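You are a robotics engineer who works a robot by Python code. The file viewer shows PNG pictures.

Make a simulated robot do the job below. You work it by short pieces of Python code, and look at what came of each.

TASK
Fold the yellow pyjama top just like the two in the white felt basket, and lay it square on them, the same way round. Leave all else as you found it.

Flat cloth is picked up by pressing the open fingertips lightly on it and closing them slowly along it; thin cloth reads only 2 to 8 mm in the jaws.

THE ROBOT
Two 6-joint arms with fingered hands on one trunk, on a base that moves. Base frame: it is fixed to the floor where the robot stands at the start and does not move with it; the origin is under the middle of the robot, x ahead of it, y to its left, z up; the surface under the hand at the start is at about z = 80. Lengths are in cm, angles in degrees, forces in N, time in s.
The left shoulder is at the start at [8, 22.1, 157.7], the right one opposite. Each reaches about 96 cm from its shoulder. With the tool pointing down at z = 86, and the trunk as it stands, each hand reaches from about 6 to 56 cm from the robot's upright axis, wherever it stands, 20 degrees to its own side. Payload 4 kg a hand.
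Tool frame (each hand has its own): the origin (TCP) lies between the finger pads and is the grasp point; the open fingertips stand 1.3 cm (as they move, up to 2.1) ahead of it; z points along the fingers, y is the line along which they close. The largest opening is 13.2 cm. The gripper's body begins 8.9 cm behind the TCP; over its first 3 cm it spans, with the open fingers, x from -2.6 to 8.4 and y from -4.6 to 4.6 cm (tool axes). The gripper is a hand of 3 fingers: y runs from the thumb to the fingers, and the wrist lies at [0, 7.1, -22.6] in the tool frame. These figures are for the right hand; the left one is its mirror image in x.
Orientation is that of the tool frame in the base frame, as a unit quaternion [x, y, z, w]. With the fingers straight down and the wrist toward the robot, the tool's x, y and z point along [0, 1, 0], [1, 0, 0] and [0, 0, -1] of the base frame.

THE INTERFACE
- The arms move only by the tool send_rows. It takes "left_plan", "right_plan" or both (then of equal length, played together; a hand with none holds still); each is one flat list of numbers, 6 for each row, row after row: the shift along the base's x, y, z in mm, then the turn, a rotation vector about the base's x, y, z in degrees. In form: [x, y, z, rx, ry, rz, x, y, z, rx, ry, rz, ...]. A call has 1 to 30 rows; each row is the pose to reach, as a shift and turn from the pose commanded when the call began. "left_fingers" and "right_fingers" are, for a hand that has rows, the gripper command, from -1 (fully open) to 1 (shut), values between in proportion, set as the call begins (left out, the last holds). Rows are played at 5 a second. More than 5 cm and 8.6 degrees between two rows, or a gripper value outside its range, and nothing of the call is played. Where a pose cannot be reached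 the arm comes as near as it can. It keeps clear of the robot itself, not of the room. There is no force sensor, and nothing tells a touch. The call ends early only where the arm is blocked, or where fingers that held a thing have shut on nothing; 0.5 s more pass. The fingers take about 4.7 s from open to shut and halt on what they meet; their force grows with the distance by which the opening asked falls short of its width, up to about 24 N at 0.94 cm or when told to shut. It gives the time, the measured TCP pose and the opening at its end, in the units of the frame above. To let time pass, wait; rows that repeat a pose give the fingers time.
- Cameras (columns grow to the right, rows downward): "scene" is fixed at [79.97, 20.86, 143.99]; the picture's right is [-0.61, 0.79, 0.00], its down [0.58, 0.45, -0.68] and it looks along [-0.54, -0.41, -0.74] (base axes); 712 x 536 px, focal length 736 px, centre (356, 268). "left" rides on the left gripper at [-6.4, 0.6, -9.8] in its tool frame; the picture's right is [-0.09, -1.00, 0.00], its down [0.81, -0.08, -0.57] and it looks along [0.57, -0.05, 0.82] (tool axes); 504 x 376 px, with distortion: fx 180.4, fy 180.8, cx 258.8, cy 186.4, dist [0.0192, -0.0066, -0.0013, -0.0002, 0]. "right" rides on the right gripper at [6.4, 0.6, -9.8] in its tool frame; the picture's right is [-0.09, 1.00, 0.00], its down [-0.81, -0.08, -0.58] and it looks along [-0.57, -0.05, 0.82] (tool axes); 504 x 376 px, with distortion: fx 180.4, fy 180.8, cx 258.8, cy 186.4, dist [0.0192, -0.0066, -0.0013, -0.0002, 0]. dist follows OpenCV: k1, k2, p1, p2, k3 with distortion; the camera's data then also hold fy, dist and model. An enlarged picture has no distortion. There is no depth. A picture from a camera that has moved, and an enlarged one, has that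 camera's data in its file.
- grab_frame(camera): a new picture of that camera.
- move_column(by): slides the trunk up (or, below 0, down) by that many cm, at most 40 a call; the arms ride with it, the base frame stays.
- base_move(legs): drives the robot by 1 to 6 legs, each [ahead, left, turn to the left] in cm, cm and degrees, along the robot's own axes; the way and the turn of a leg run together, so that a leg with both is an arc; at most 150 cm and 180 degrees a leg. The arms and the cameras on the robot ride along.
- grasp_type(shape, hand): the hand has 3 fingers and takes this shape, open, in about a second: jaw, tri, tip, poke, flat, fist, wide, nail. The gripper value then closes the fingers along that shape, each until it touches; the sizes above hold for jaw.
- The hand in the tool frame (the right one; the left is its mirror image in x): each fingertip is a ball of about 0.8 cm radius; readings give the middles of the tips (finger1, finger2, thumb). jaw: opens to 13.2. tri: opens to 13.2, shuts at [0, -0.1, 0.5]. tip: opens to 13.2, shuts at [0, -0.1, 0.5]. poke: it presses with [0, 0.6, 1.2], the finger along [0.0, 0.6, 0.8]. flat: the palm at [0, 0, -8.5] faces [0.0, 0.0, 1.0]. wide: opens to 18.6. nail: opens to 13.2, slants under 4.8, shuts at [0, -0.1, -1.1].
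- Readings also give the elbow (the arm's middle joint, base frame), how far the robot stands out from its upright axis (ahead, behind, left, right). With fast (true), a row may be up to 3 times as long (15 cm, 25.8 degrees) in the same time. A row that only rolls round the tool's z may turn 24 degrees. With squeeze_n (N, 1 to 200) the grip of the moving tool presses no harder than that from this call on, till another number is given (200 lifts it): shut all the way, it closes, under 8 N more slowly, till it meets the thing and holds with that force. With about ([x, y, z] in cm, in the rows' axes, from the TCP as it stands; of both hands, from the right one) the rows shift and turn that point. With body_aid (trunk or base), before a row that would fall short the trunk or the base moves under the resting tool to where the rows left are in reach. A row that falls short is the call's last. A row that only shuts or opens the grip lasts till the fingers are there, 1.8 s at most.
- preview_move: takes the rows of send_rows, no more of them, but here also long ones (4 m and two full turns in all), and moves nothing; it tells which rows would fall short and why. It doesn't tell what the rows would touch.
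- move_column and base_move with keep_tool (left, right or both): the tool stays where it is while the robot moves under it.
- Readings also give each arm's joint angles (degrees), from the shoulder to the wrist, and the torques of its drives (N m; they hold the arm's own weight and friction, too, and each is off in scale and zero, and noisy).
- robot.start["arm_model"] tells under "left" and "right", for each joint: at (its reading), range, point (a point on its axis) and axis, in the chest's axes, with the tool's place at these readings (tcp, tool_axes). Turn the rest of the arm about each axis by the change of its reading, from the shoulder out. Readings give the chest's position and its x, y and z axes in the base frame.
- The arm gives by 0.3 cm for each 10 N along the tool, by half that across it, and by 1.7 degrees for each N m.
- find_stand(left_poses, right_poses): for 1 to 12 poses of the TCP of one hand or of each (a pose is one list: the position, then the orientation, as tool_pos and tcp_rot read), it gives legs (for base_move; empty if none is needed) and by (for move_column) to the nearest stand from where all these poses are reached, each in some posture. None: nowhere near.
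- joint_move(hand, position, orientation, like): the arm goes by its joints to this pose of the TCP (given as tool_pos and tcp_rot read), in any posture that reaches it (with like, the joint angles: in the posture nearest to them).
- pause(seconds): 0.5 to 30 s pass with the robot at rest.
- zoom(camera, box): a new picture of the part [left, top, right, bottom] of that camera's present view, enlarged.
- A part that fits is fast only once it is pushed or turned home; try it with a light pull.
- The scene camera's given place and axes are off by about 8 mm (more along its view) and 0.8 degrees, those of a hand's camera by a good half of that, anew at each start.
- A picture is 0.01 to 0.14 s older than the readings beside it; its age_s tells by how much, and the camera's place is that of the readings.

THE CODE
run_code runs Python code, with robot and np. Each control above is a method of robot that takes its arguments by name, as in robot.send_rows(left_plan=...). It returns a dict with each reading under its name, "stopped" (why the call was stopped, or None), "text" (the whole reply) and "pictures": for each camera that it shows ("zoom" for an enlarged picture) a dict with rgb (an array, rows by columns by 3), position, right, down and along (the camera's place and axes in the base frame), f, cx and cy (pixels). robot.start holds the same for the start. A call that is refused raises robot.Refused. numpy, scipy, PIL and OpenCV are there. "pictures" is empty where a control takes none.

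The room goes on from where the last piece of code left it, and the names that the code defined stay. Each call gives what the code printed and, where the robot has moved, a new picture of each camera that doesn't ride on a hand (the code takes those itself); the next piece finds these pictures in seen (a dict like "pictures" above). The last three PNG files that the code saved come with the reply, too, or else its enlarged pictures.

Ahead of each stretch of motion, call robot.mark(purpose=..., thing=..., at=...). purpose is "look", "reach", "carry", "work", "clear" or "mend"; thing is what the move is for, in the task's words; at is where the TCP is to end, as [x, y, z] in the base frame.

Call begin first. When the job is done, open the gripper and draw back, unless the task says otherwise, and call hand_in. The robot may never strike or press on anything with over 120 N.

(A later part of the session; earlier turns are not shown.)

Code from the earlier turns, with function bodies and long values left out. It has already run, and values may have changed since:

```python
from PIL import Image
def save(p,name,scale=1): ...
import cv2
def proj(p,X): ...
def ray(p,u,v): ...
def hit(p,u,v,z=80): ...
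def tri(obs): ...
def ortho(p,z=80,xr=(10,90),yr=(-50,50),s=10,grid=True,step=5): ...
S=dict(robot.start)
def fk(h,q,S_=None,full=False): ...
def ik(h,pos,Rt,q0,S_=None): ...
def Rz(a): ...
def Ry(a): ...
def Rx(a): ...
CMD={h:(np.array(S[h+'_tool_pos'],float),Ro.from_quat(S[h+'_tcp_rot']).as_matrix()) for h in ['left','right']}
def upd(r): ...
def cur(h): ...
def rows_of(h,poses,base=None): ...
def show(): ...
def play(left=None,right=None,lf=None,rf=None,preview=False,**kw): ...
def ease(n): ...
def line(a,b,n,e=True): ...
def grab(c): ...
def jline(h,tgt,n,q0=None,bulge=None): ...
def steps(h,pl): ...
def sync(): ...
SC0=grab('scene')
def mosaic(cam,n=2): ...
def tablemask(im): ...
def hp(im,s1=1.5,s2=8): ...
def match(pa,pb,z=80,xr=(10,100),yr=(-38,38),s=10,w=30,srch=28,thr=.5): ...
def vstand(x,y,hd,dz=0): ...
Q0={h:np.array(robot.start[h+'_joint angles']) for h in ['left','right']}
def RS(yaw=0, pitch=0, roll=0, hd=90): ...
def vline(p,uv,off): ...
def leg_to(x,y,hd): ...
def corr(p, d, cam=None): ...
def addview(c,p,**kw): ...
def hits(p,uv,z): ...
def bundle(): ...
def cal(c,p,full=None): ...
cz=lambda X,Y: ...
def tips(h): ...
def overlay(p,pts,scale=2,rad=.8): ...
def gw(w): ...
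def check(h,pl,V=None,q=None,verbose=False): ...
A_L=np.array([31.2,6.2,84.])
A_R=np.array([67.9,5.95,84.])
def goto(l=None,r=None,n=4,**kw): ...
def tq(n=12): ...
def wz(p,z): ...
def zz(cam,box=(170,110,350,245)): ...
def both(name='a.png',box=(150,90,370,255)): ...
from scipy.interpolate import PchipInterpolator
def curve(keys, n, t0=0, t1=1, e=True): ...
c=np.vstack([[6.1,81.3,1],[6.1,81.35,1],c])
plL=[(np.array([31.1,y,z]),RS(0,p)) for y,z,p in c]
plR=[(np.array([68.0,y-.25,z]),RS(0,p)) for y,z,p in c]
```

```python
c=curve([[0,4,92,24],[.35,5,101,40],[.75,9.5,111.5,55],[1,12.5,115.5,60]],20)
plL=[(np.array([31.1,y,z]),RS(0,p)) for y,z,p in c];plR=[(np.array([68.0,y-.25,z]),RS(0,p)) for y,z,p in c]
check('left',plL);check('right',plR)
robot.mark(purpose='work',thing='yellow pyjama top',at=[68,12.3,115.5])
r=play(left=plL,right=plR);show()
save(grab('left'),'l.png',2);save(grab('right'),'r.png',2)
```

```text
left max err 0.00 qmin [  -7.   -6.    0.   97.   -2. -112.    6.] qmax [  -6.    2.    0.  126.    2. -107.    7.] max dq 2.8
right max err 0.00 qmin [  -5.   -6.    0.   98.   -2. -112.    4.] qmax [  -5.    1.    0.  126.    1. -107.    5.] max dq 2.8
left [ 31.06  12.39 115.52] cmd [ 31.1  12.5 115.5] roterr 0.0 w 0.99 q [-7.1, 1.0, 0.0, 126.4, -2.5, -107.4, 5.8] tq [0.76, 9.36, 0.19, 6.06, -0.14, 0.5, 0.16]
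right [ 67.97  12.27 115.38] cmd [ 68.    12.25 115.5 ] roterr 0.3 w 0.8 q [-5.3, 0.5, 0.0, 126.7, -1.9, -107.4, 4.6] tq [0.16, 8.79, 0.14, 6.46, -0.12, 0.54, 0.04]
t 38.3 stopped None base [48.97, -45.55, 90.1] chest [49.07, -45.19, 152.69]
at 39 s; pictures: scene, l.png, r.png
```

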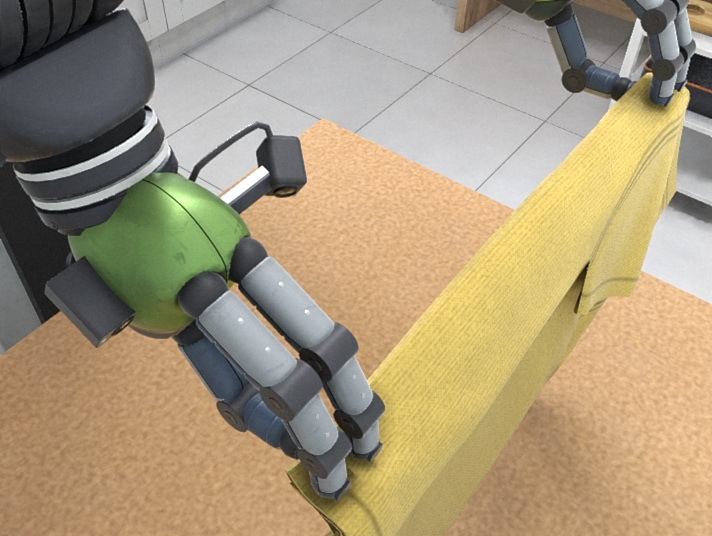

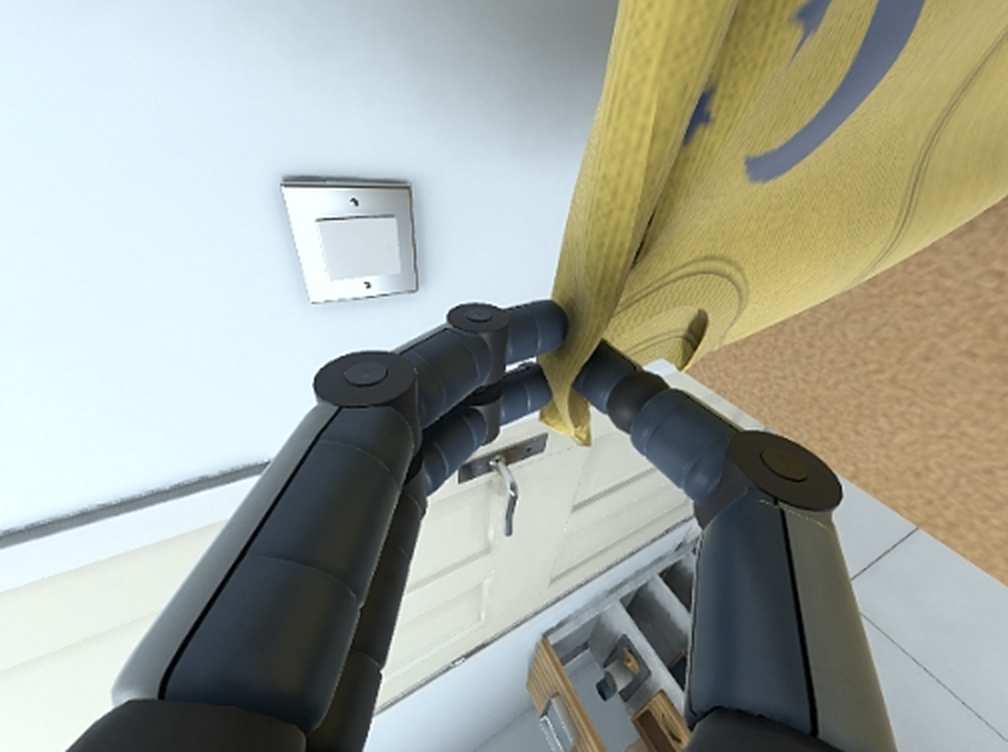

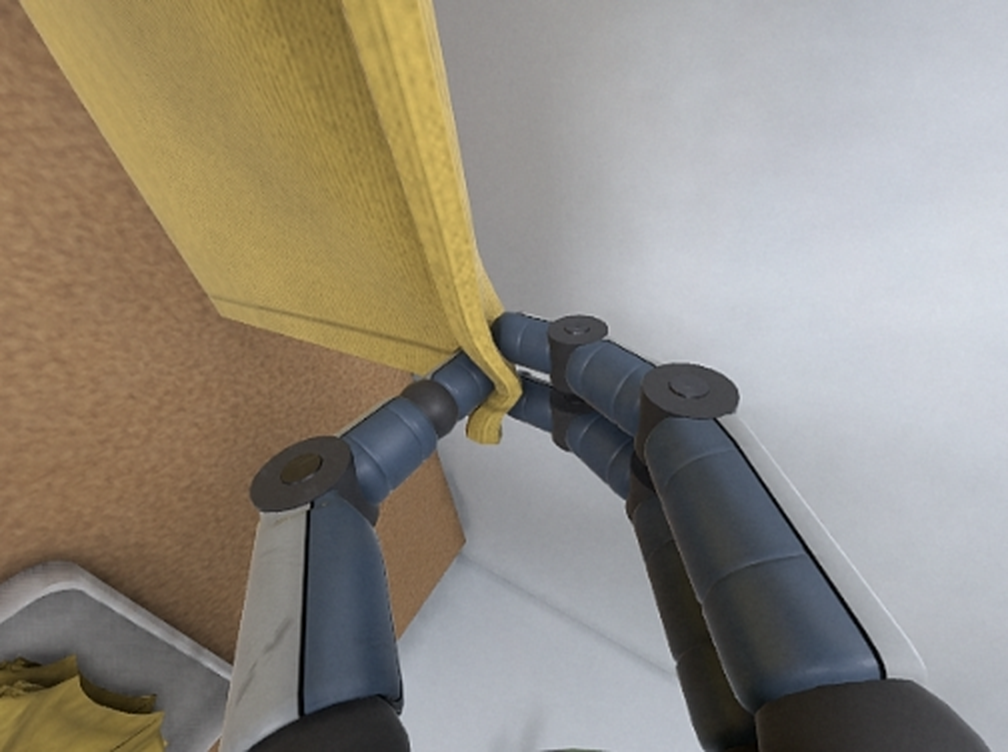

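```python
sc=cal('scene',SC0)
print(proj(sc,[[36,12,80.3],[36,12,82],[36,12,85],[45,12,87],[36,5,80.3]]))
save(zz('scene',(440,280,660,445)),'a.png')
keys=[[0,12.5,115.5,60],[.12,9.8,112.6,57],[.5,-5.5,99.5,46],[.85,-18,86.8,42],[1,-21.7,83.9,42]]
c=curve(keys,28)
plL=[(np.array([31.1,y,z]),RS(0,p)) for y,z,p in c];plR=[(np.array([68.0,y-.25,z]),RS(0,p)) for y,z,p in c]
check('left',plL,verbose=True);check('right',plR)
r=play(left=plL,right=plR,preview=True)
```

```text
[[535.89 399.74]
 [539.16 390.45]
 [545.22 373.27]
 [502.59 426.59]
 [476.93 365.1 ]]
left max err 0.00 qmin [ -34.  -42.    0.  109.   -2. -107.    6.] qmax [ -7.   1.   0. 128.  -1. -65.  35.] max dq 3.0
    [ 31.1   12.13 115.07] [  -7.    1.    0.  125.   -2. -107.    6.] 0.0
    [ 31.1   11.66 114.54] [  -7.    0.    0.  126.   -2. -107.    6.] 0.0
    [ 31.1   11.07 113.91] [  -7.   -1.    0.  126.   -2. -107.    6.] 0.0
    [ 31.1   10.35 113.16] [  -7.   -2.    0.  126.   -2. -107.    6.] 0.0
    [ 31.1    9.48 112.28] [  -7.   -3.    0.  126.   -2. -107.    6.] 0.0
    [ 31.1    8.38 111.26] [  -8.   -5.    0.  127.   -2. -106.    7.] 0.0
    [ 31.1    7.07 110.1 ] [  -8.   -7.    0.  127.   -2. -106.    7.] 0.0
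    [ 31.1    5.54 108.81] [  -8.   -9.    0.  127.   -2. -105.    7.] 0.0
    [ 31.1    3.84 107.4 ] [  -9.  -12.    0.  128.   -2. -104.    8.] 0.0
    [ 31.1   2.  105.9] [  -9.  -15.    0.  128.   -2. -103.    8.] 0.0
    [ 31.1    0.09 104.33] [  -9.  -18.    0.  128.   -2. -102.    9.] 0.0
    [ 31.1   -1.84 102.72] [ -10.  -20.    0.  128.   -1. -100.   10.] 0.0
    [ 31.1   -3.73 101.1 ] [-11. -23.   0. 128.  -1. -98.  10.] 0.0
    [31.1 -5.5 99.5] [-11. -26.   0. 127.  -1. -95.  11.] 0.0
    [31.1  -7.2  97.85] [-12. -28.   0. 126.  -1. -93.  12.] 0.0
    [31.1  -8.9  96.12] [-13. -31.   0. 125.  -1. -90.  13.] 0.0
    [ 31.1  -10.57  94.36] [-14. -33.   0. 123.  -1. -87.  14.] 0.0
    [ 31.1  -12.18  92.64] [-15. -35.   0. 121.  -1. -84.  15.] 0.0
    [ 31.1  -13.7   91.02] [-17. -36.   0. 119.  -1. -81.  17.] 0.0
    [ 31.1  -15.11  89.55] [-18. -37.   0. 117.  -1. -78.  18.] 0.0
    [ 31.1  -16.39  88.27] [-20. -39.   0. 116.  -1. -75.  20.] 0.0
    [ 31.1  -17.53  87.21] [-22. -39.   0. 114.  -1. -73.  22.] 0.0
    [ 31.1  -18.52  86.36] [-24. -40.   0. 113.  -1. -71.  24.] 0.0
    [ 31.1  -19.38  85.65] [-26. -41.   0. 112.  -1. -69.  26.] 0.0
    [ 31.1  -20.12  85.06] [-28. -41.   0. 111.  -1. -68.  29.] 0.0
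    [ 31.1  -20.75  84.58] [-30. -42.   0. 110.  -1. -67.  31.] 0.0
    [ 31.1  -21.27  84.19] [-32. -42.   0. 109.  -1. -66.  33.] 0.0
    [ 31.1 -21.7  83.9] [-34. -42.   0. 109.  -1. -65.  35.] 0.0
right max err 0.00 qmin [ -28.  -43.    0.  109.   -2. -107.    4.] qmax [ -5.   0.   0. 129.  -1. -64.  29.] max dq 3.1
every row is in reach
left fingertips at the last pose, as now bent (base frame): [[32.3, -22.1, 83.4], [29.9, -22.1, 83.3], [31.1, -23.3, 82.3]]
right fingertips at the last pose, as now bent (base frame): [[66.8, -22.2, 83.2], [69.2, -22.3, 83.3], [68.0, -23.3, 82.3]]
at 39 s; pictures: scene, a.png
```

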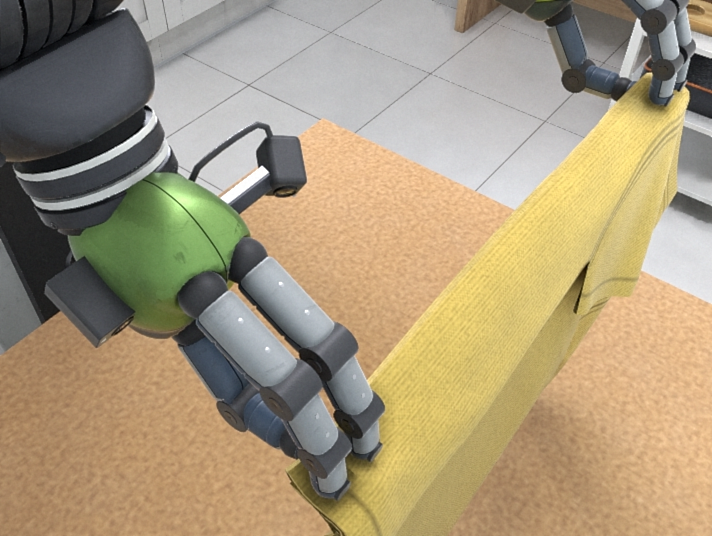

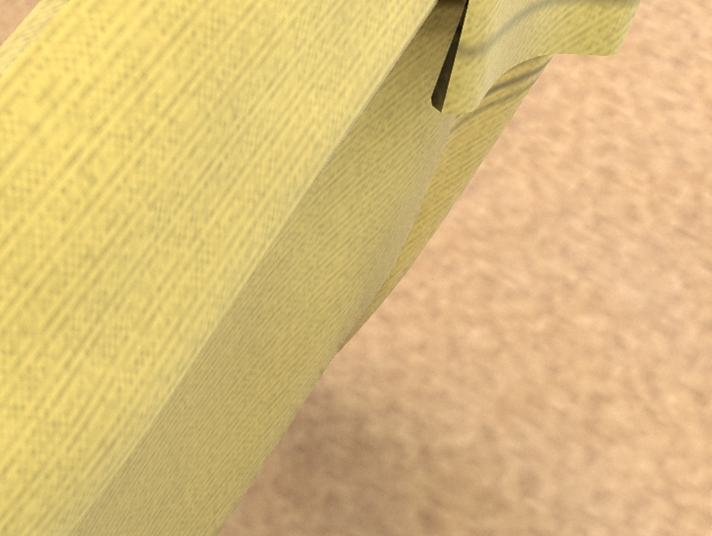

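```python
keys=[[0,12.5,115.5,60],[.2,4.5,110.3,54],[.5,-6.5,100,46],[.85,-18.3,86.8,42],[1,-21.7,83.9,42]]
def two(c,xl=31.1,xr=68.0,dy=-.25):
    return [(np.array([xl,y,z]),RS(0,p)) for y,z,p in c],[(np.array([xr,y+dy,z]),RS(0,p)) for y,z,p in c]
c=curve(keys,16,0,.55);plL,plR=two(c)
robot.mark(purpose='work',thing='yellow pyjama top',at=[68,-22,83.9])
r=play(left=plL,right=plR);show()
save(grab('left'),'l.png',2);save(grab('right'),'r.png',2)
```

```text
left [31.1  -8.45 98.19] cmd [31.1  -8.28 98.1 ] roterr 0.2 w 0.99 q [-13.0, -30.8, 0.0, 128.1, -1.1, -92.0, 12.7] tq [0.11, -0.49, 0.06, 6.13, -0.22, 0.24, 0.15]
right [68.   -8.62 98.09] cmd [68.   -8.53 98.1 ] roterr 0.2 w 0.8 q [-9.7, -31.6, 0.0, 128.3, -0.8, -91.4, 9.6] tq [-0.18, -0.8, -0.29, 6.92, -0.09, 0.38, 0.13]
t 43.5 stopped None base [48.97, -45.55, 90.1] chest [49.06, -45.45, 152.69]
at 44 s; pictures: scene, l.png, r.png
```

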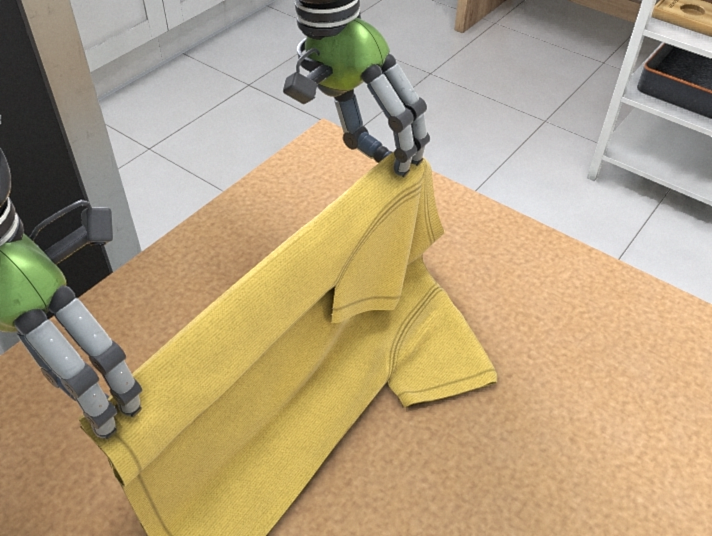

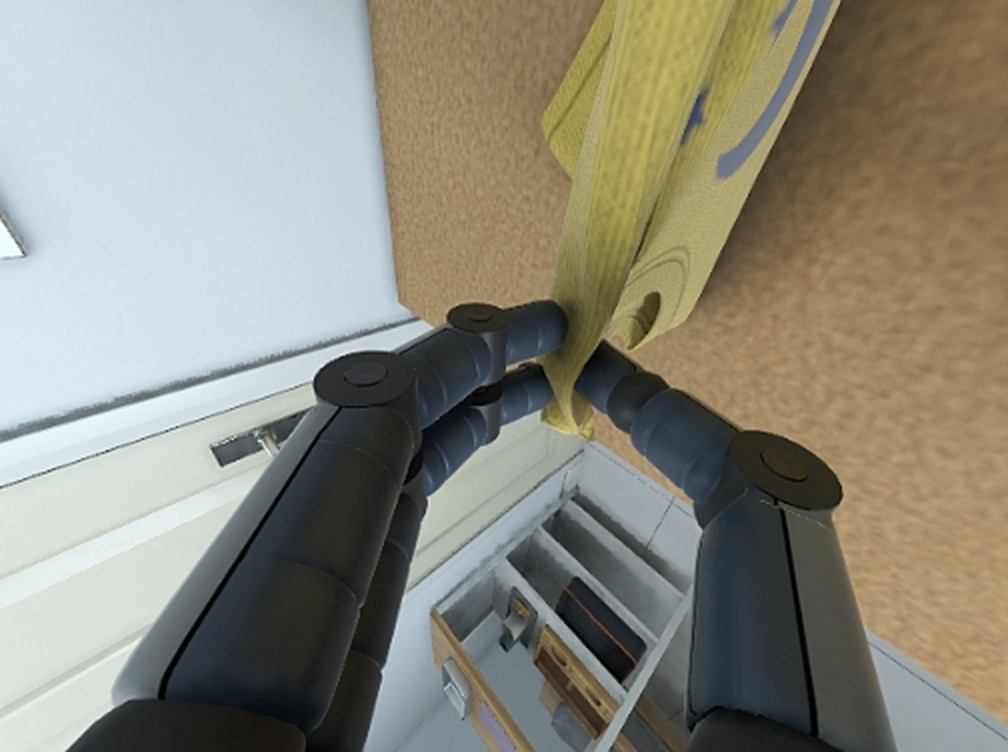

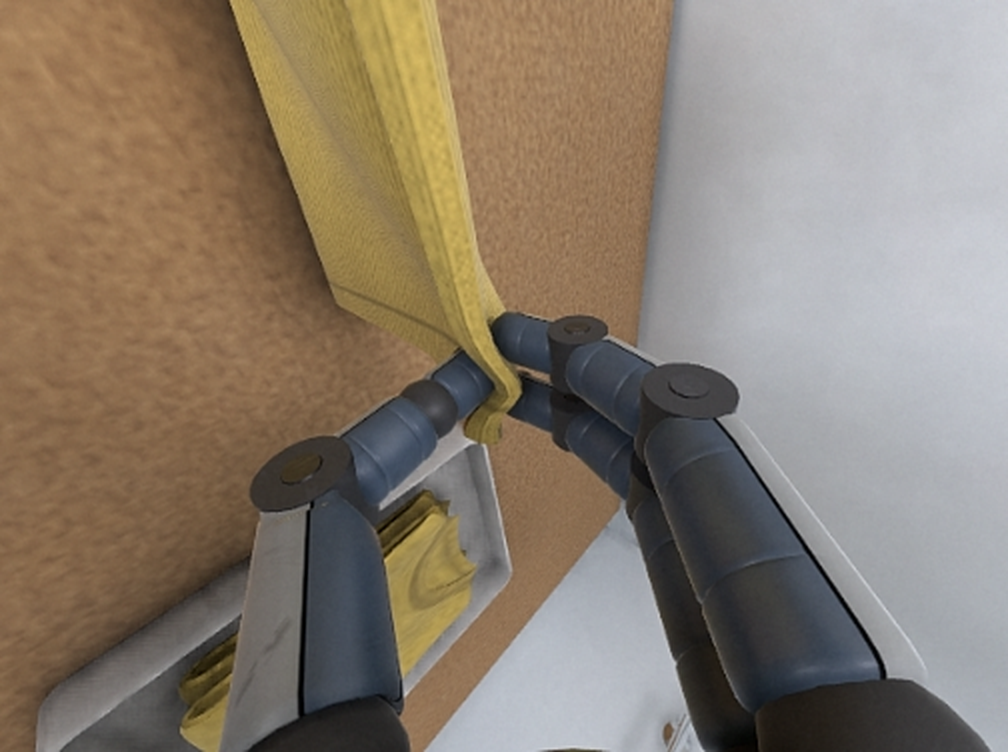

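```python
sc=cal('scene',grab('scene'))
for n,uv in [('tip',(497,379)),('low corner',(407,406)),('armpit',(388,382)),('shoulder',(440,286)),('side',(268,535))]: print(n,hit(sc,*uv,80.8))
Image.fromarray(ortho(sc,80.8,(15,80),(-38,32),14)).save('a.png')
save(zz('scene',(310,140,530,410)),'b.png',1.5)
```

```text
tip [36.58  7.69 80.8 ]
low corner [45.    2.16 80.8 ]
armpit [43.83 -1.02 80.8 ]
shoulder [29.39 -4.   80.8 ]
side [63.38  0.02 80.8 ]
at 44 s; pictures: a.png, b.png
```

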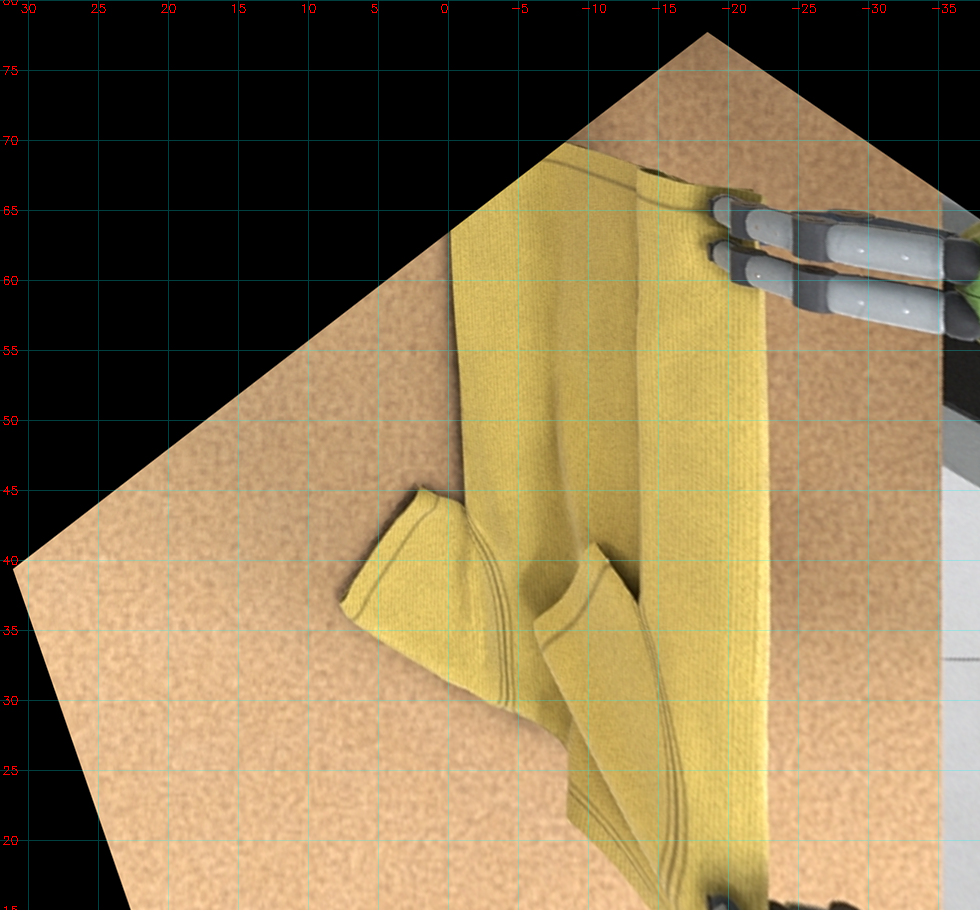

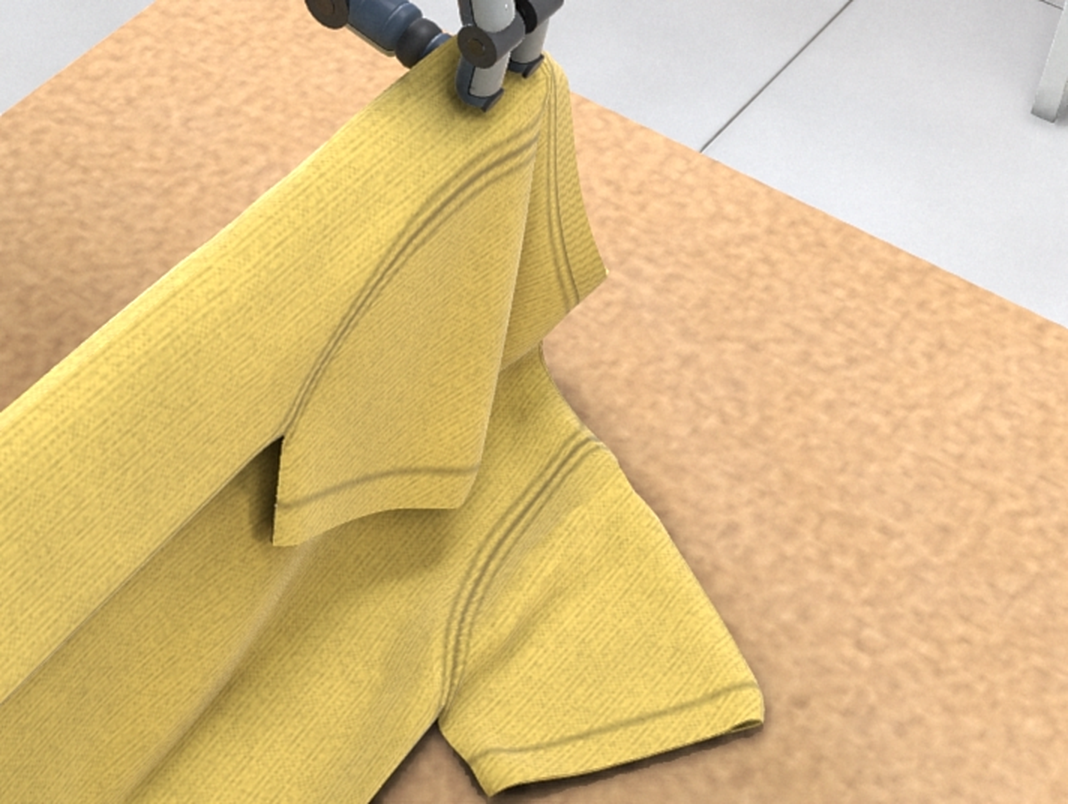

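```python
p=CMD['left'][0]
keys=[[0,p[1],p[2],45],[.4,-15.2,91.6,40],[.8,-21.8,85.2,36],[1,-24.2,83.3,35]]
c=curve(keys,16);plL,plR=two(c,31.0,68.1)
check('left',plL);check('right',plR)
r=play(left=plL,right=plR,preview=True)
if 'every row' in r['text']:
    r=play(left=plL,right=plR);show()
    sc=cal('scene',grab('scene'));Image.fromarray(ortho(sc,80.8,(15,80),(-38,32),14)).save('a.png');both('b.png',(100,40,400,265))
```

```text
left max err 0.00 qmin [-32. -42.   0. 110.  -1. -92.  13.] qmax [-13. -31.   0. 127.   3. -72.  31.] max dq 1.9
right max err 0.00 qmin [-26. -43.   0. 110.  -1. -92.  10.] qmax [ -9. -31.   0. 127.   2. -71.  25.] max dq 1.9
every row is in reach
left fingertips at the last pose, as now bent (base frame): [[32.2, -24.7, 82.8], [29.8, -24.6, 82.7], [31.0, -26.0, 81.9]]
right fingertips at the last pose, as now bent (base frame): [[66.9, -24.8, 82.6], [69.3, -24.8, 82.7], [68.1, -26.0, 81.9]]
left [ 30.95 -24.29  83.32] cmd [ 31.  -24.2  83.3] roterr 0.4 w 0.99 q [-33.6, -43.0, 0.0, 110.0, 2.8, -70.8, 32.5] tq [0.13, -7.03, -0.01, 4.85, -0.14, -0.19, 0.11]
right [ 68.16 -24.53  83.25] cmd [ 68.1  -24.45  83.3 ] roterr 0.2 w 0.8 q [-27.5, -43.9, 0.0, 110.1, 2.3, -70.5, 26.9] tq [-0.18, -5.86, 0.12, 5.27, -0.03, 0.1, 0.13]
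t 48.1 stopped None base [48.97, -45.55, 90.1] chest [49.06, -45.54, 152.69]
at 48 s; pictures: scene, a.png, b.png
```

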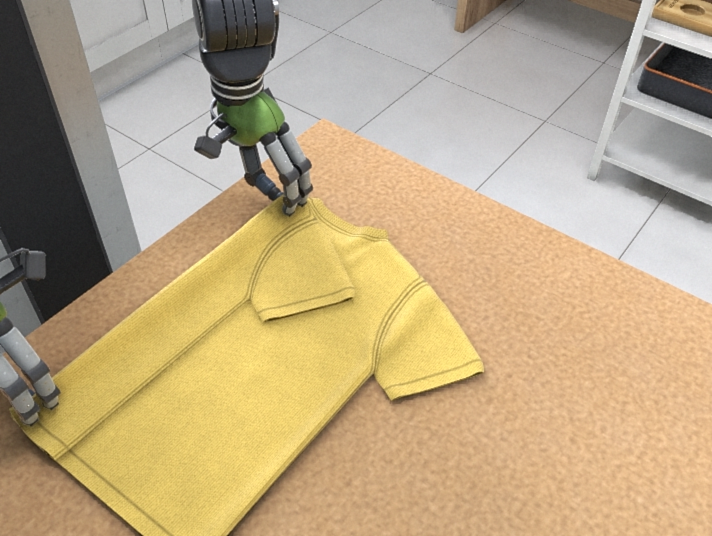

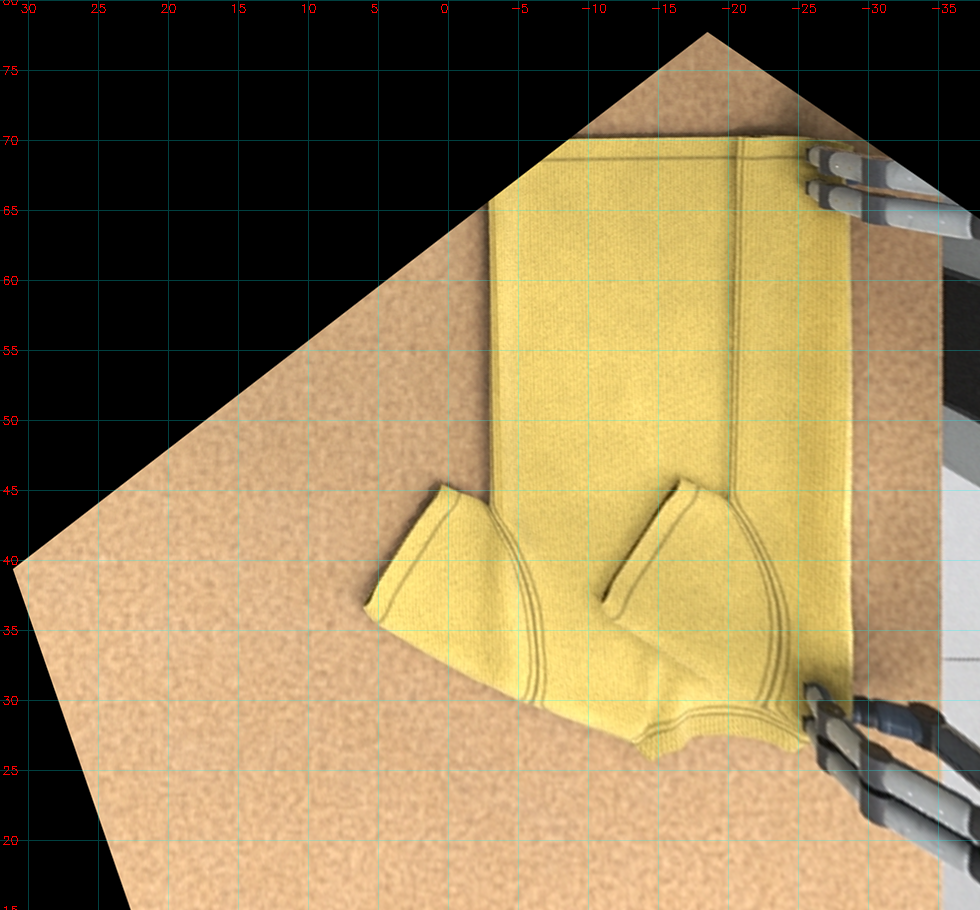

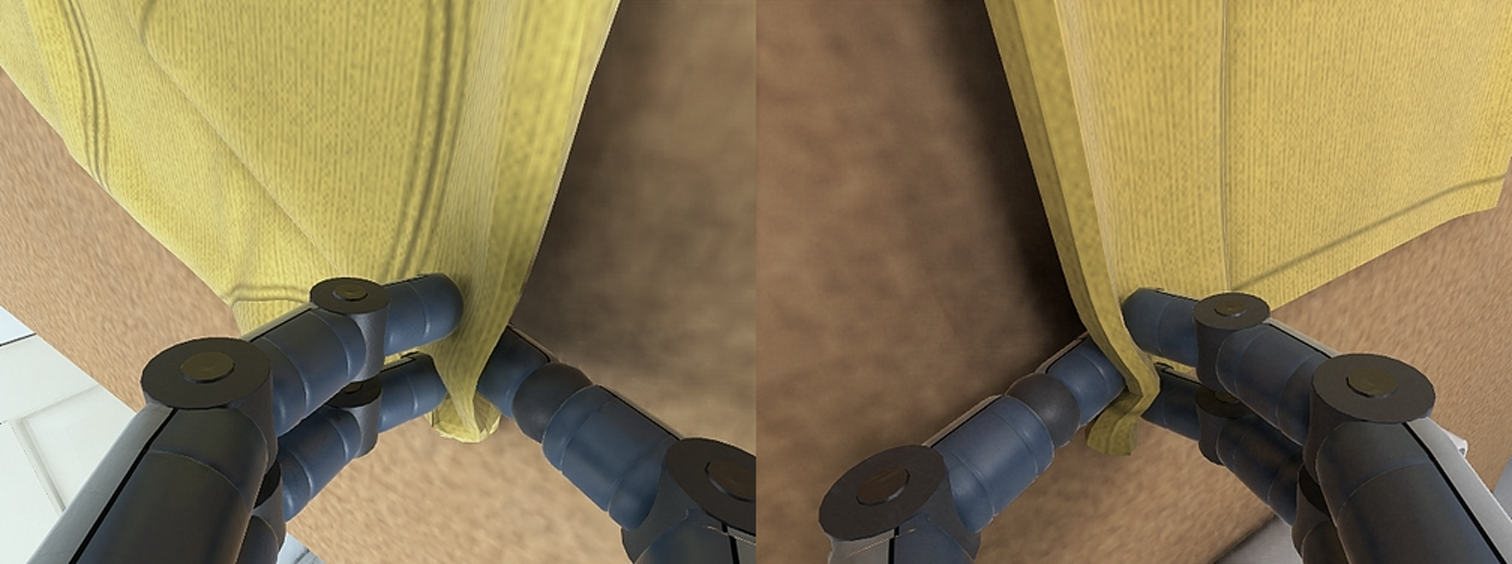

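```python
keys=[[0,-24.2,83.3,35],[.25,-24.5,83.3,35],[.6,-27.3,83.6,27],[.8,-28,85.5,20],[1,-26.5,89,15]]
c=curve(keys,14,e=False);plL,plR=two(c,31.0,68.1)
check('left',plL);check('right',plR)
r=play(left=plL,right=plR,preview=True)
if 'every row' in r['text']:
    robot.mark(purpose='clear',thing='yellow pyjama top',at=[68.1,-26.7,89])
    r=play(left=plL,right=plR,lf=gw(3.6),rf=gw(3.6));show()
    SC1=cal('scene',grab('scene'));Image.fromarray(ortho(SC1,80.9,(15,80),(-38,32),14)).save('a.png')
    Image.fromarray(np.hstack([grab('left')['rgb'],grab('right')['rgb']])).resize((1512,564)).save('b.png')
```

```text
left max err 0.00 qmin [ -34.  -43.    0.  110.    3. -106.   19.] qmax [-18. -38.   0. 121.   8. -72.  32.] max dq 5.2
right max err 0.00 qmin [ -28.  -44.    0.  110.    2. -106.   14.] qmax [-14. -39.   0. 121.   7. -71.  27.] max dq 5.2
every row is in reach
left fingertips at the last pose, as now bent (base frame): [[32.2, -27.1, 88.7], [29.8, -27.1, 88.6], [31.0, -28.8, 88.2]]
right fingertips at the last pose, as now bent (base frame): [[66.9, -27.3, 88.6], [69.3, -27.3, 88.6], [68.1, -28.6, 88.2]]
left [ 30.91 -26.65  89.  ] cmd [ 31.  -26.5  89. ] roterr 0.3 w 3.78 q [-18.8, -39.2, 0.0, 121.0, 7.9, -105.6, 19.1] tq [0.3, -4.01, 0.06, 5.86, 0.04, -0.4, 0.07]
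right [ 68.1  -26.83  88.95] cmd [ 68.1  -26.75  89.  ] roterr 0.3 w 3.58 q [-14.2, -40.1, 0.0, 121.3, 6.4, -105.3, 14.7] tq [-0.35, -4.11, -0.04, 6.37, 0.16, -0.31, 0.05]
t 52.2 stopped None base [48.97, -45.55, 90.1] chest [49.06, -45.51, 152.69]
at 52 s; pictures: scene, a.png, b.png
```

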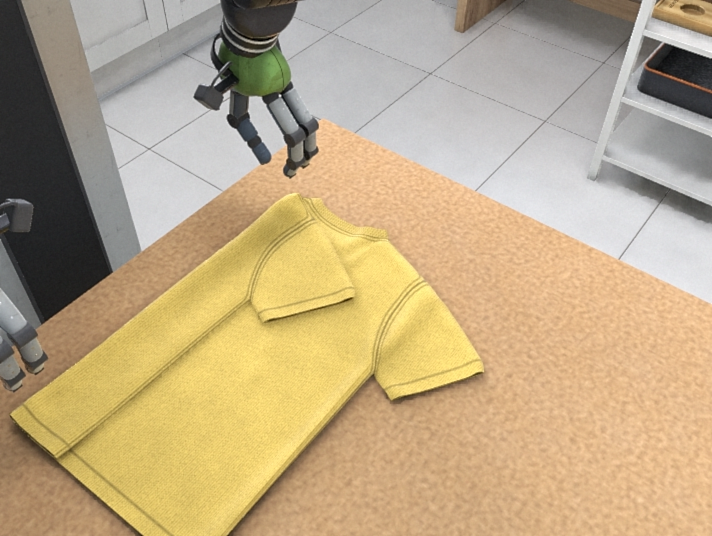

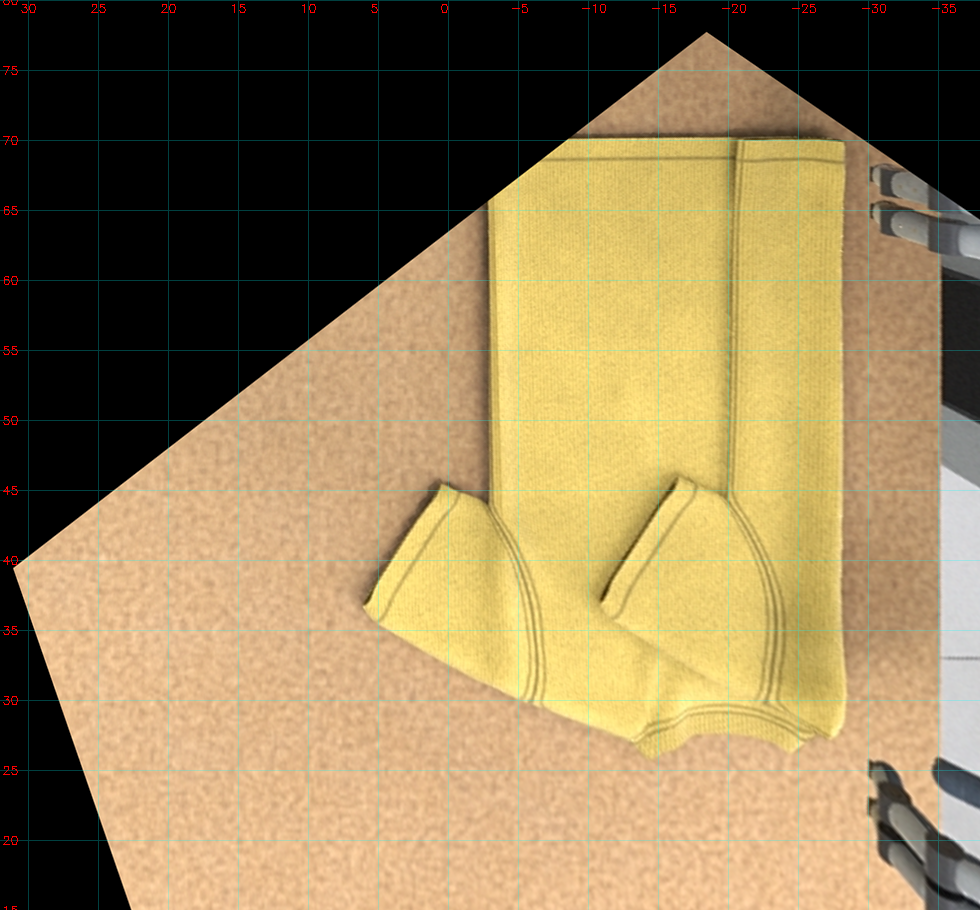

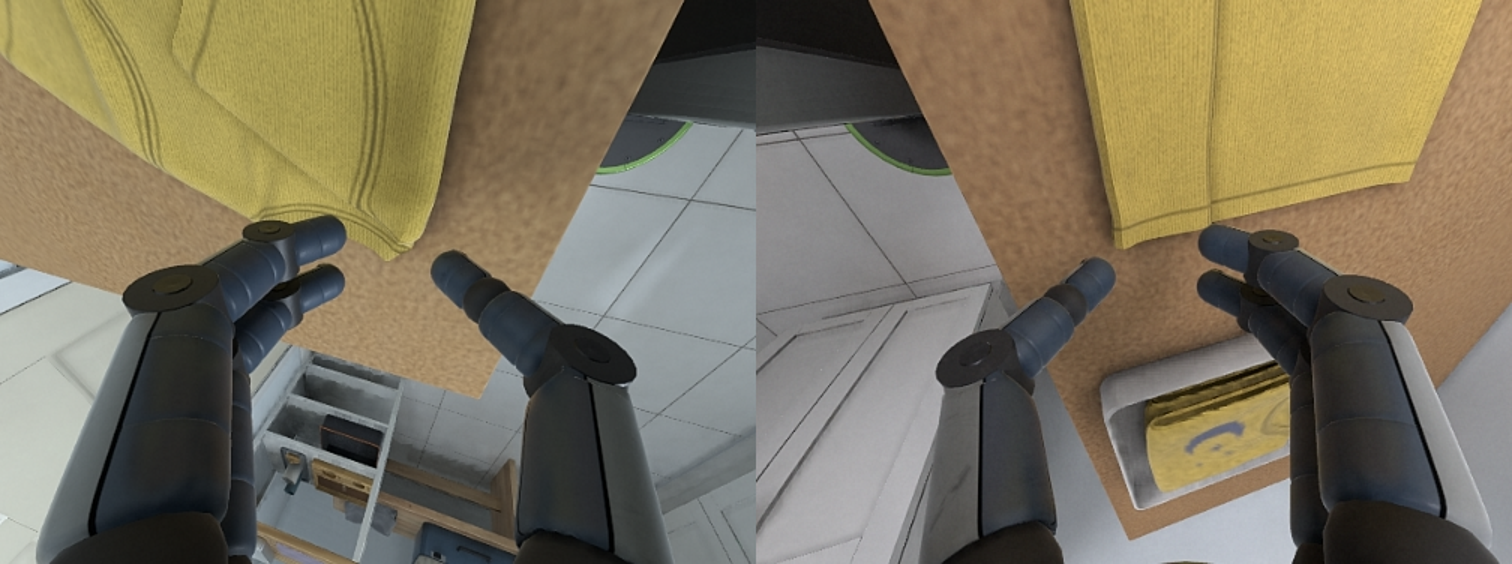

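```python
P7=grab('right');P7l=grab('left')
Z5=robot.zoom(camera='right',box=[225,215,385,345])['pictures']['zoom'];Image.fromarray(Z5['rgb']).rotate(180).resize((1260,940),Image.LANCZOS).save('a.png')
o1=ortho(cal('right',P7),80.9,(55,75),(-32,2),22);o2=ortho(cal('left',P7l),80.9,(22,48),(-32,8),22)
o1=cv2.copyMakeBorder(o1,0,0,o2.shape[1]-o1.shape[1],0,cv2.BORDER_CONSTANT)
Image.fromarray(np.vstack([o1,o2])).save('b.png')
a=zz('scene',(340,260,510,410));b=zz('scene',(0,380,200,530));Image.fromarray(np.hstack([a['rgb'],b['rgb']])).save('c.png')
```

```text
at 52 s; pictures: a.png, b.png, c.png
```

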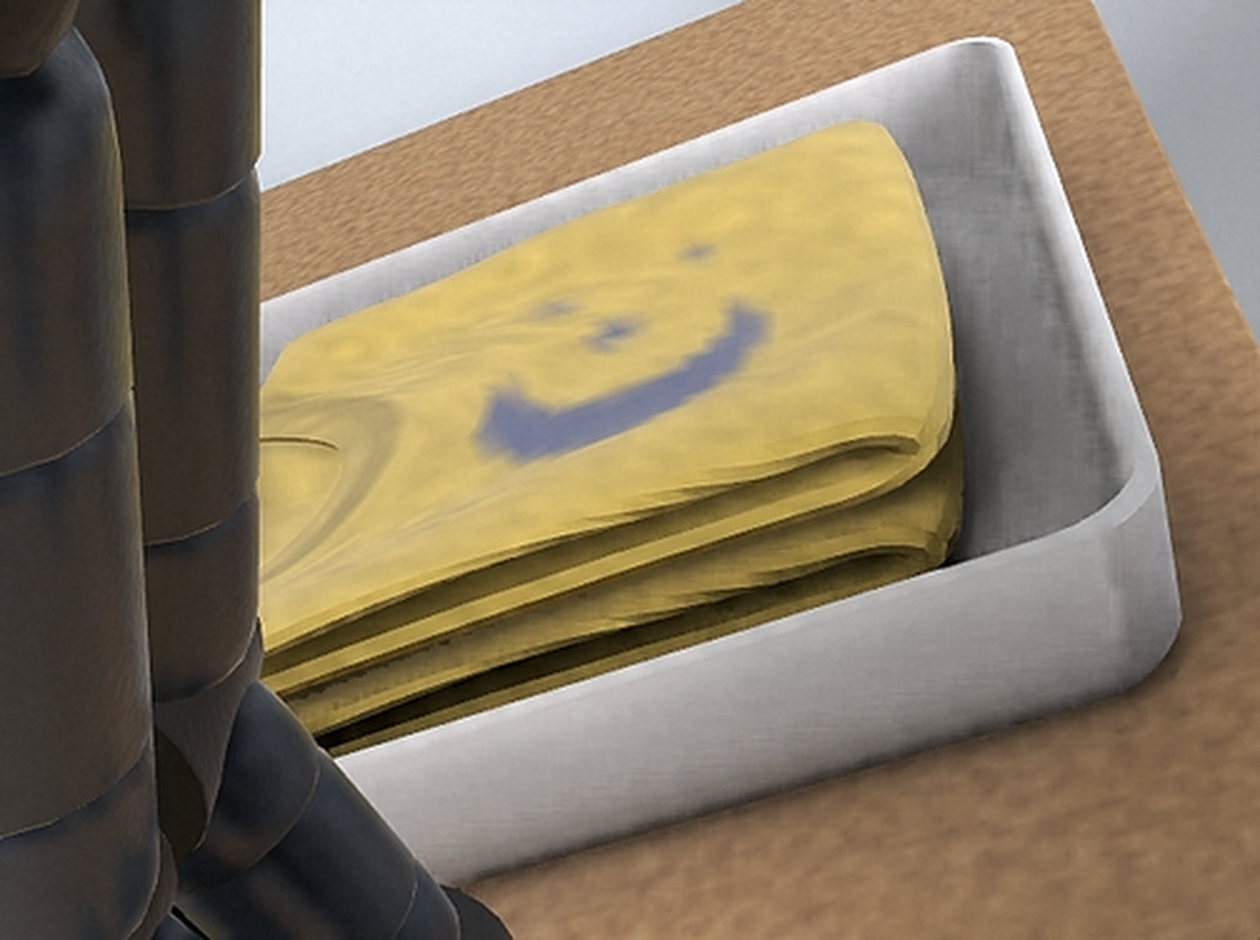

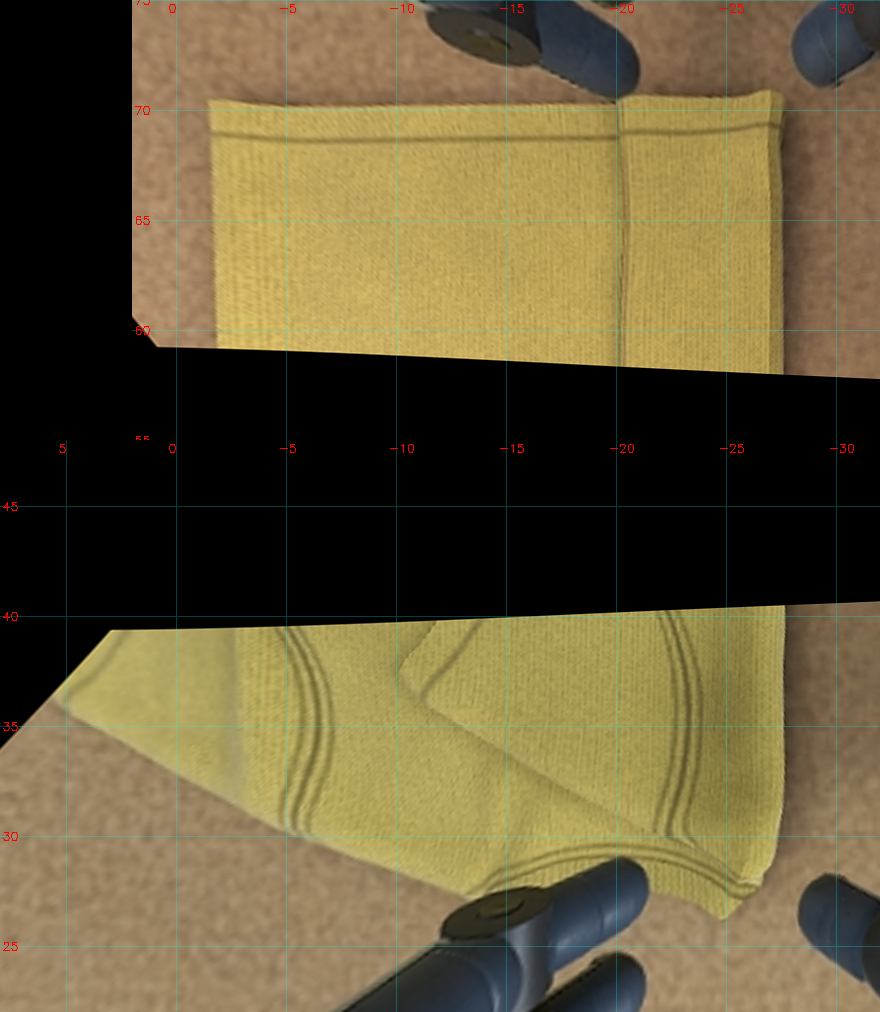

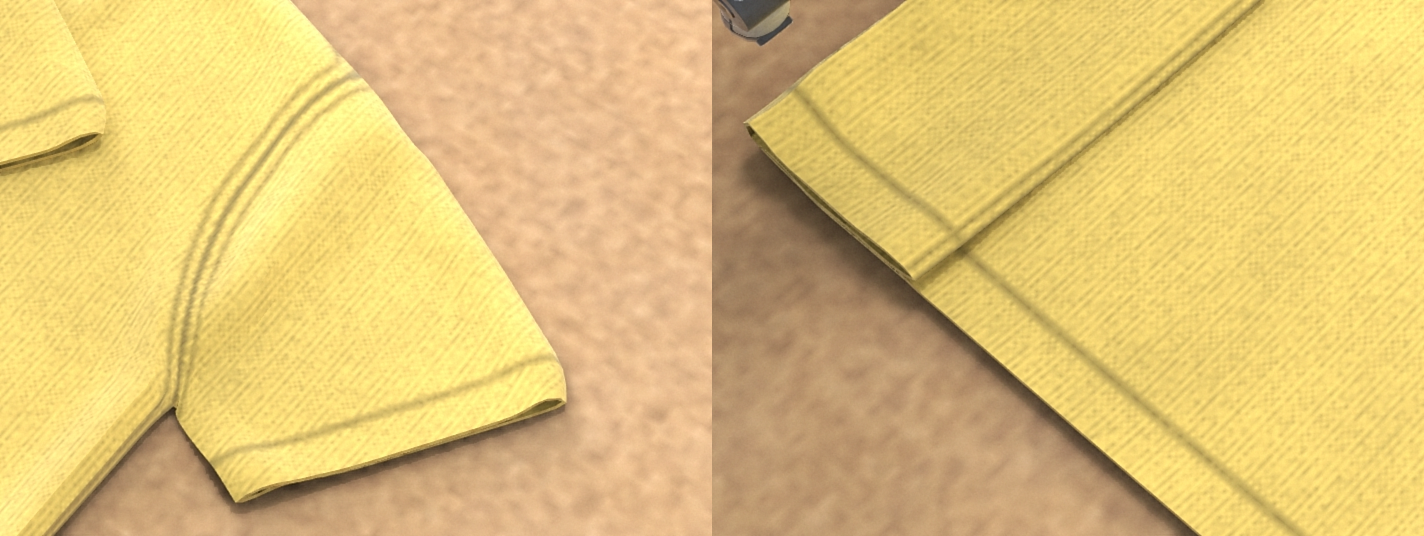

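```python
def path(keys,n,t0=0,t1=1,e=True):
    # keys: t,x,y,z,yaw,pitch,roll
    return [(np.array(k[:3]),RS(k[3],k[4],k[5])) for k in curve(keys,n,t0,t1,e)]
plL=path([[0,31,-26.5,89,0,15,0],[.5,35,-10,88,-7,12,0],[.85,38.3,2,85,-14,4,0],[1,38.65,3.3,83.6,-15,1,0]],15)
plR=path([[0,68.1,-26.75,89,0,15,0],[.5,68,-14,87.5,0,13,0],[.85,67.8,-4.8,84.6,0,7,0],[1,67.8,-3.9,83.6,0,4,0]],15)
check('left',plL);check('right',plR);print(steps('left',plL))
r=play(left=plL,right=plR,preview=True)
if 'every row' in r['text']:
    robot.mark(purpose='reach',thing='yellow pyjama top',at=[38.65,3.3,81.5])
    r=play(left=plL,right=plR,lf=gw(4.2),rf=gw(4.2));show()
    print(np.array(tips('left')+tips('right')))
    P8=grab('right');P8l=grab('left')
    def mark_o(im,pts,xr,yr,s):
        for X in pts: cv2.circle(im,(int((yr[1]-X[1])*s),int((xr[1]-X[0])*s)),int(.8*s),(255,0,0),1)
        return im
    o1=mark_o(ortho(cal('right',P8),80.8,(58,76),(-14,6),30),tips('right'),(58,76),(-14,6),30)
    o2=mark_o(ortho(cal('left',P8l),80.8,(29,47),(-8,12),30),tips('left'),(29,47),(-8,12),30)
    Image.fromarray(np.hstack([o2,o1])).save('a.png');both('b.png',(100,40,400,265))
```

```text
left max err 1.33 qmin [ -18.  -36.    0.   51.    0. -115.    1.] qmax [ -16.   22.    0.  120.    8. -107.   18.] max dq 9.9
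right max err 0.74 qmin [ -13.  -38.    0.   77.    3. -115.    5.] qmax [  -5.    3.    0.  120.    6. -107.   14.] max dq 5.8
(np.float64(3.4995460593038845), np.float64(2.7900474212677153))
left hand would fall short: row 6, 7, 8, 9, 10, 11, 12, 13, 14, 15 (row 6: joint 5 at its end (1 is at the shoulder); short by 0.9 cm and 1.0 degrees; another posture of the arm reaches the last pose; with body_aid the robot looks for a place from which the rows are in reach)
right hand would fall short: row 10, 11, 12, 13, 14, 15 (row 10: joint 5 at its end (1 is at the shoulder); short by 2.5 cm and 2.0 degrees; the last pose is in reach with the trunk moved by 5.0 cm; with body_aid the robot looks for a place from which the rows are in reach)
left fingertips at the last pose, as now bent (base frame): [[40.5, 5.4, 83.2], [38.2, 6.1, 83.2], [37.9, 0.6, 83.2]]
right fingertips at the last pose, as now bent (base frame): [[66.6, -1.3, 83.2], [69.0, -1.3, 83.2], [67.8, -6.6, 82.9]]
at 52 s; pictures: scene
```

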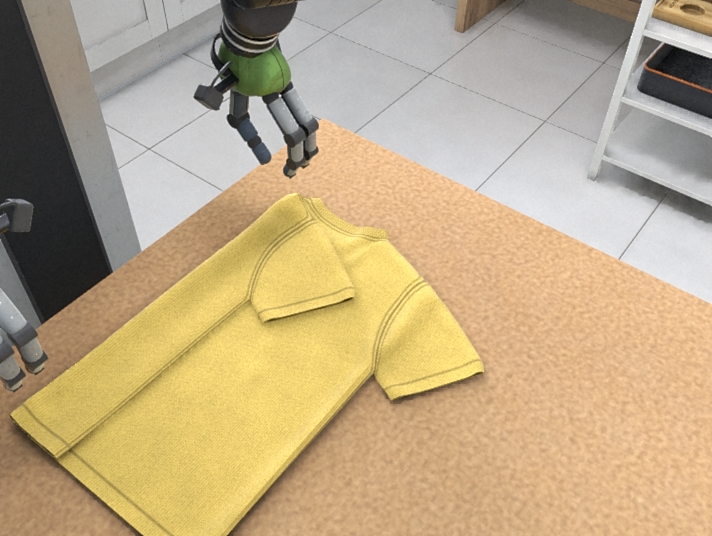

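```python
bx,by_,bh=S['robot x, y, heading']
for dz in [-2,-1,0,1]:
    V=vstand(bx,by_,bh,dz);print(dz)
    for h,pos,o in [('left',(38.65,3.3,81.3),(-15,1,0)),('left',(38.65,3.3,83.6),(-15,1,0)),('right',(67.8,-3.9,81.3),(0,1,0)),('right',(67.8,-3.9,83.6),(0,2,0)),('left',(38.5,-22,84),(15,30,0))]:
        q,e=ik(h,np.array(pos),RS(*o),Q0[h],V);print('  ',h,pos,o,q.round(1),round(e,2))
```

```text
-2
   left (38.65, 3.3, 81.3) (-15, 1, 0) [-16.2  29.5   0.   29.4   0.5 -97.9   1.1] 0.0
   left (38.65, 3.3, 83.6) (-15, 1, 0) [ -16.2   24.7    0.    42.2    0.5 -105.9    1.2] 0.0
   right (67.8, -3.9, 81.3) (0, 1, 0) [  -4.5    8.6    0.    61.5    3.1 -109.     4.6] 0.0
   right (67.8, -3.9, 83.6) (0, 2, 0) [  -4.5    6.1    0.    69.1    3.1 -113.1    4.9] 0.0
   left (38.5, -22, 84) (15, 30, 0) [-44.4 -32.4   0.  102.9  13.9 -70.7  52. ] 0.0
-1
   left (38.65, 3.3, 81.3) (-15, 1, 0) [-16.2  34.5   0.   17.8   0.5 -91.3   1. ] 0.0
   left (38.65, 3.3, 83.6) (-15, 1, 0) [ -16.2   26.4    0.    37.5    0.5 -102.9    1.1] 0.0
   right (67.8, -3.9, 81.3) (0, 1, 0) [  -4.5    9.6    0.    58.4    3.  -106.9    4.5] 0.0
   right (67.8, -3.9, 83.6) (0, 2, 0) [  -4.5    6.8    0.    66.5    3.1 -111.1    4.8] 0.0
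   left (38.5, -22, 84) (15, 30, 0) [-44.4 -31.7   0.  100.7  14.1 -69.2  51.6] 0.0
0
   left (38.65, 3.3, 81.3) (-15, 1, 0) [-16.2  36.5   0.   12.1   0.5 -86.7   1. ] 0.46
   left (38.65, 3.3, 83.6) (-15, 1, 0) [-16.2  28.6   0.   31.6   0.5 -99.2   1.1] 0.0
   right (67.8, -3.9, 81.3) (0, 1, 0) [  -4.5   10.6    0.    55.1    3.  -104.6    4.3] 0.0
   right (67.8, -3.9, 83.6) (0, 2, 0) [  -4.5    7.6    0.    63.7    3.  -109.1    4.7] 0.0
   left (38.5, -22, 84) (15, 30, 0) [-44.4 -31.    0.   98.5  14.2 -67.8  51.2] 0.0
1
   left (38.65, 3.3, 81.3) (-15, 1, 0) [-16.2  35.8   0.   12.1   0.5 -85.    1. ] 0.98
   left (38.65, 3.3, 83.6) (-15, 1, 0) [-16.2  32.3   0.   22.7   0.5 -94.    1.1] 0.0
   right (67.8, -3.9, 81.3) (0, 1, 0) [  -4.5   11.8    0.    51.4    3.  -102.2    4.2] 0.0
   right (67.8, -3.9, 83.6) (0, 2, 0) [  -4.5    8.4    0.    60.7    3.  -107.     4.5] 0.0
   left (38.5, -22, 84) (15, 30, 0) [-44.4 -30.3   0.   96.2  14.4 -66.3  50.8] 0.0
at 52 s; pictures: none, as the robot has not moved
```

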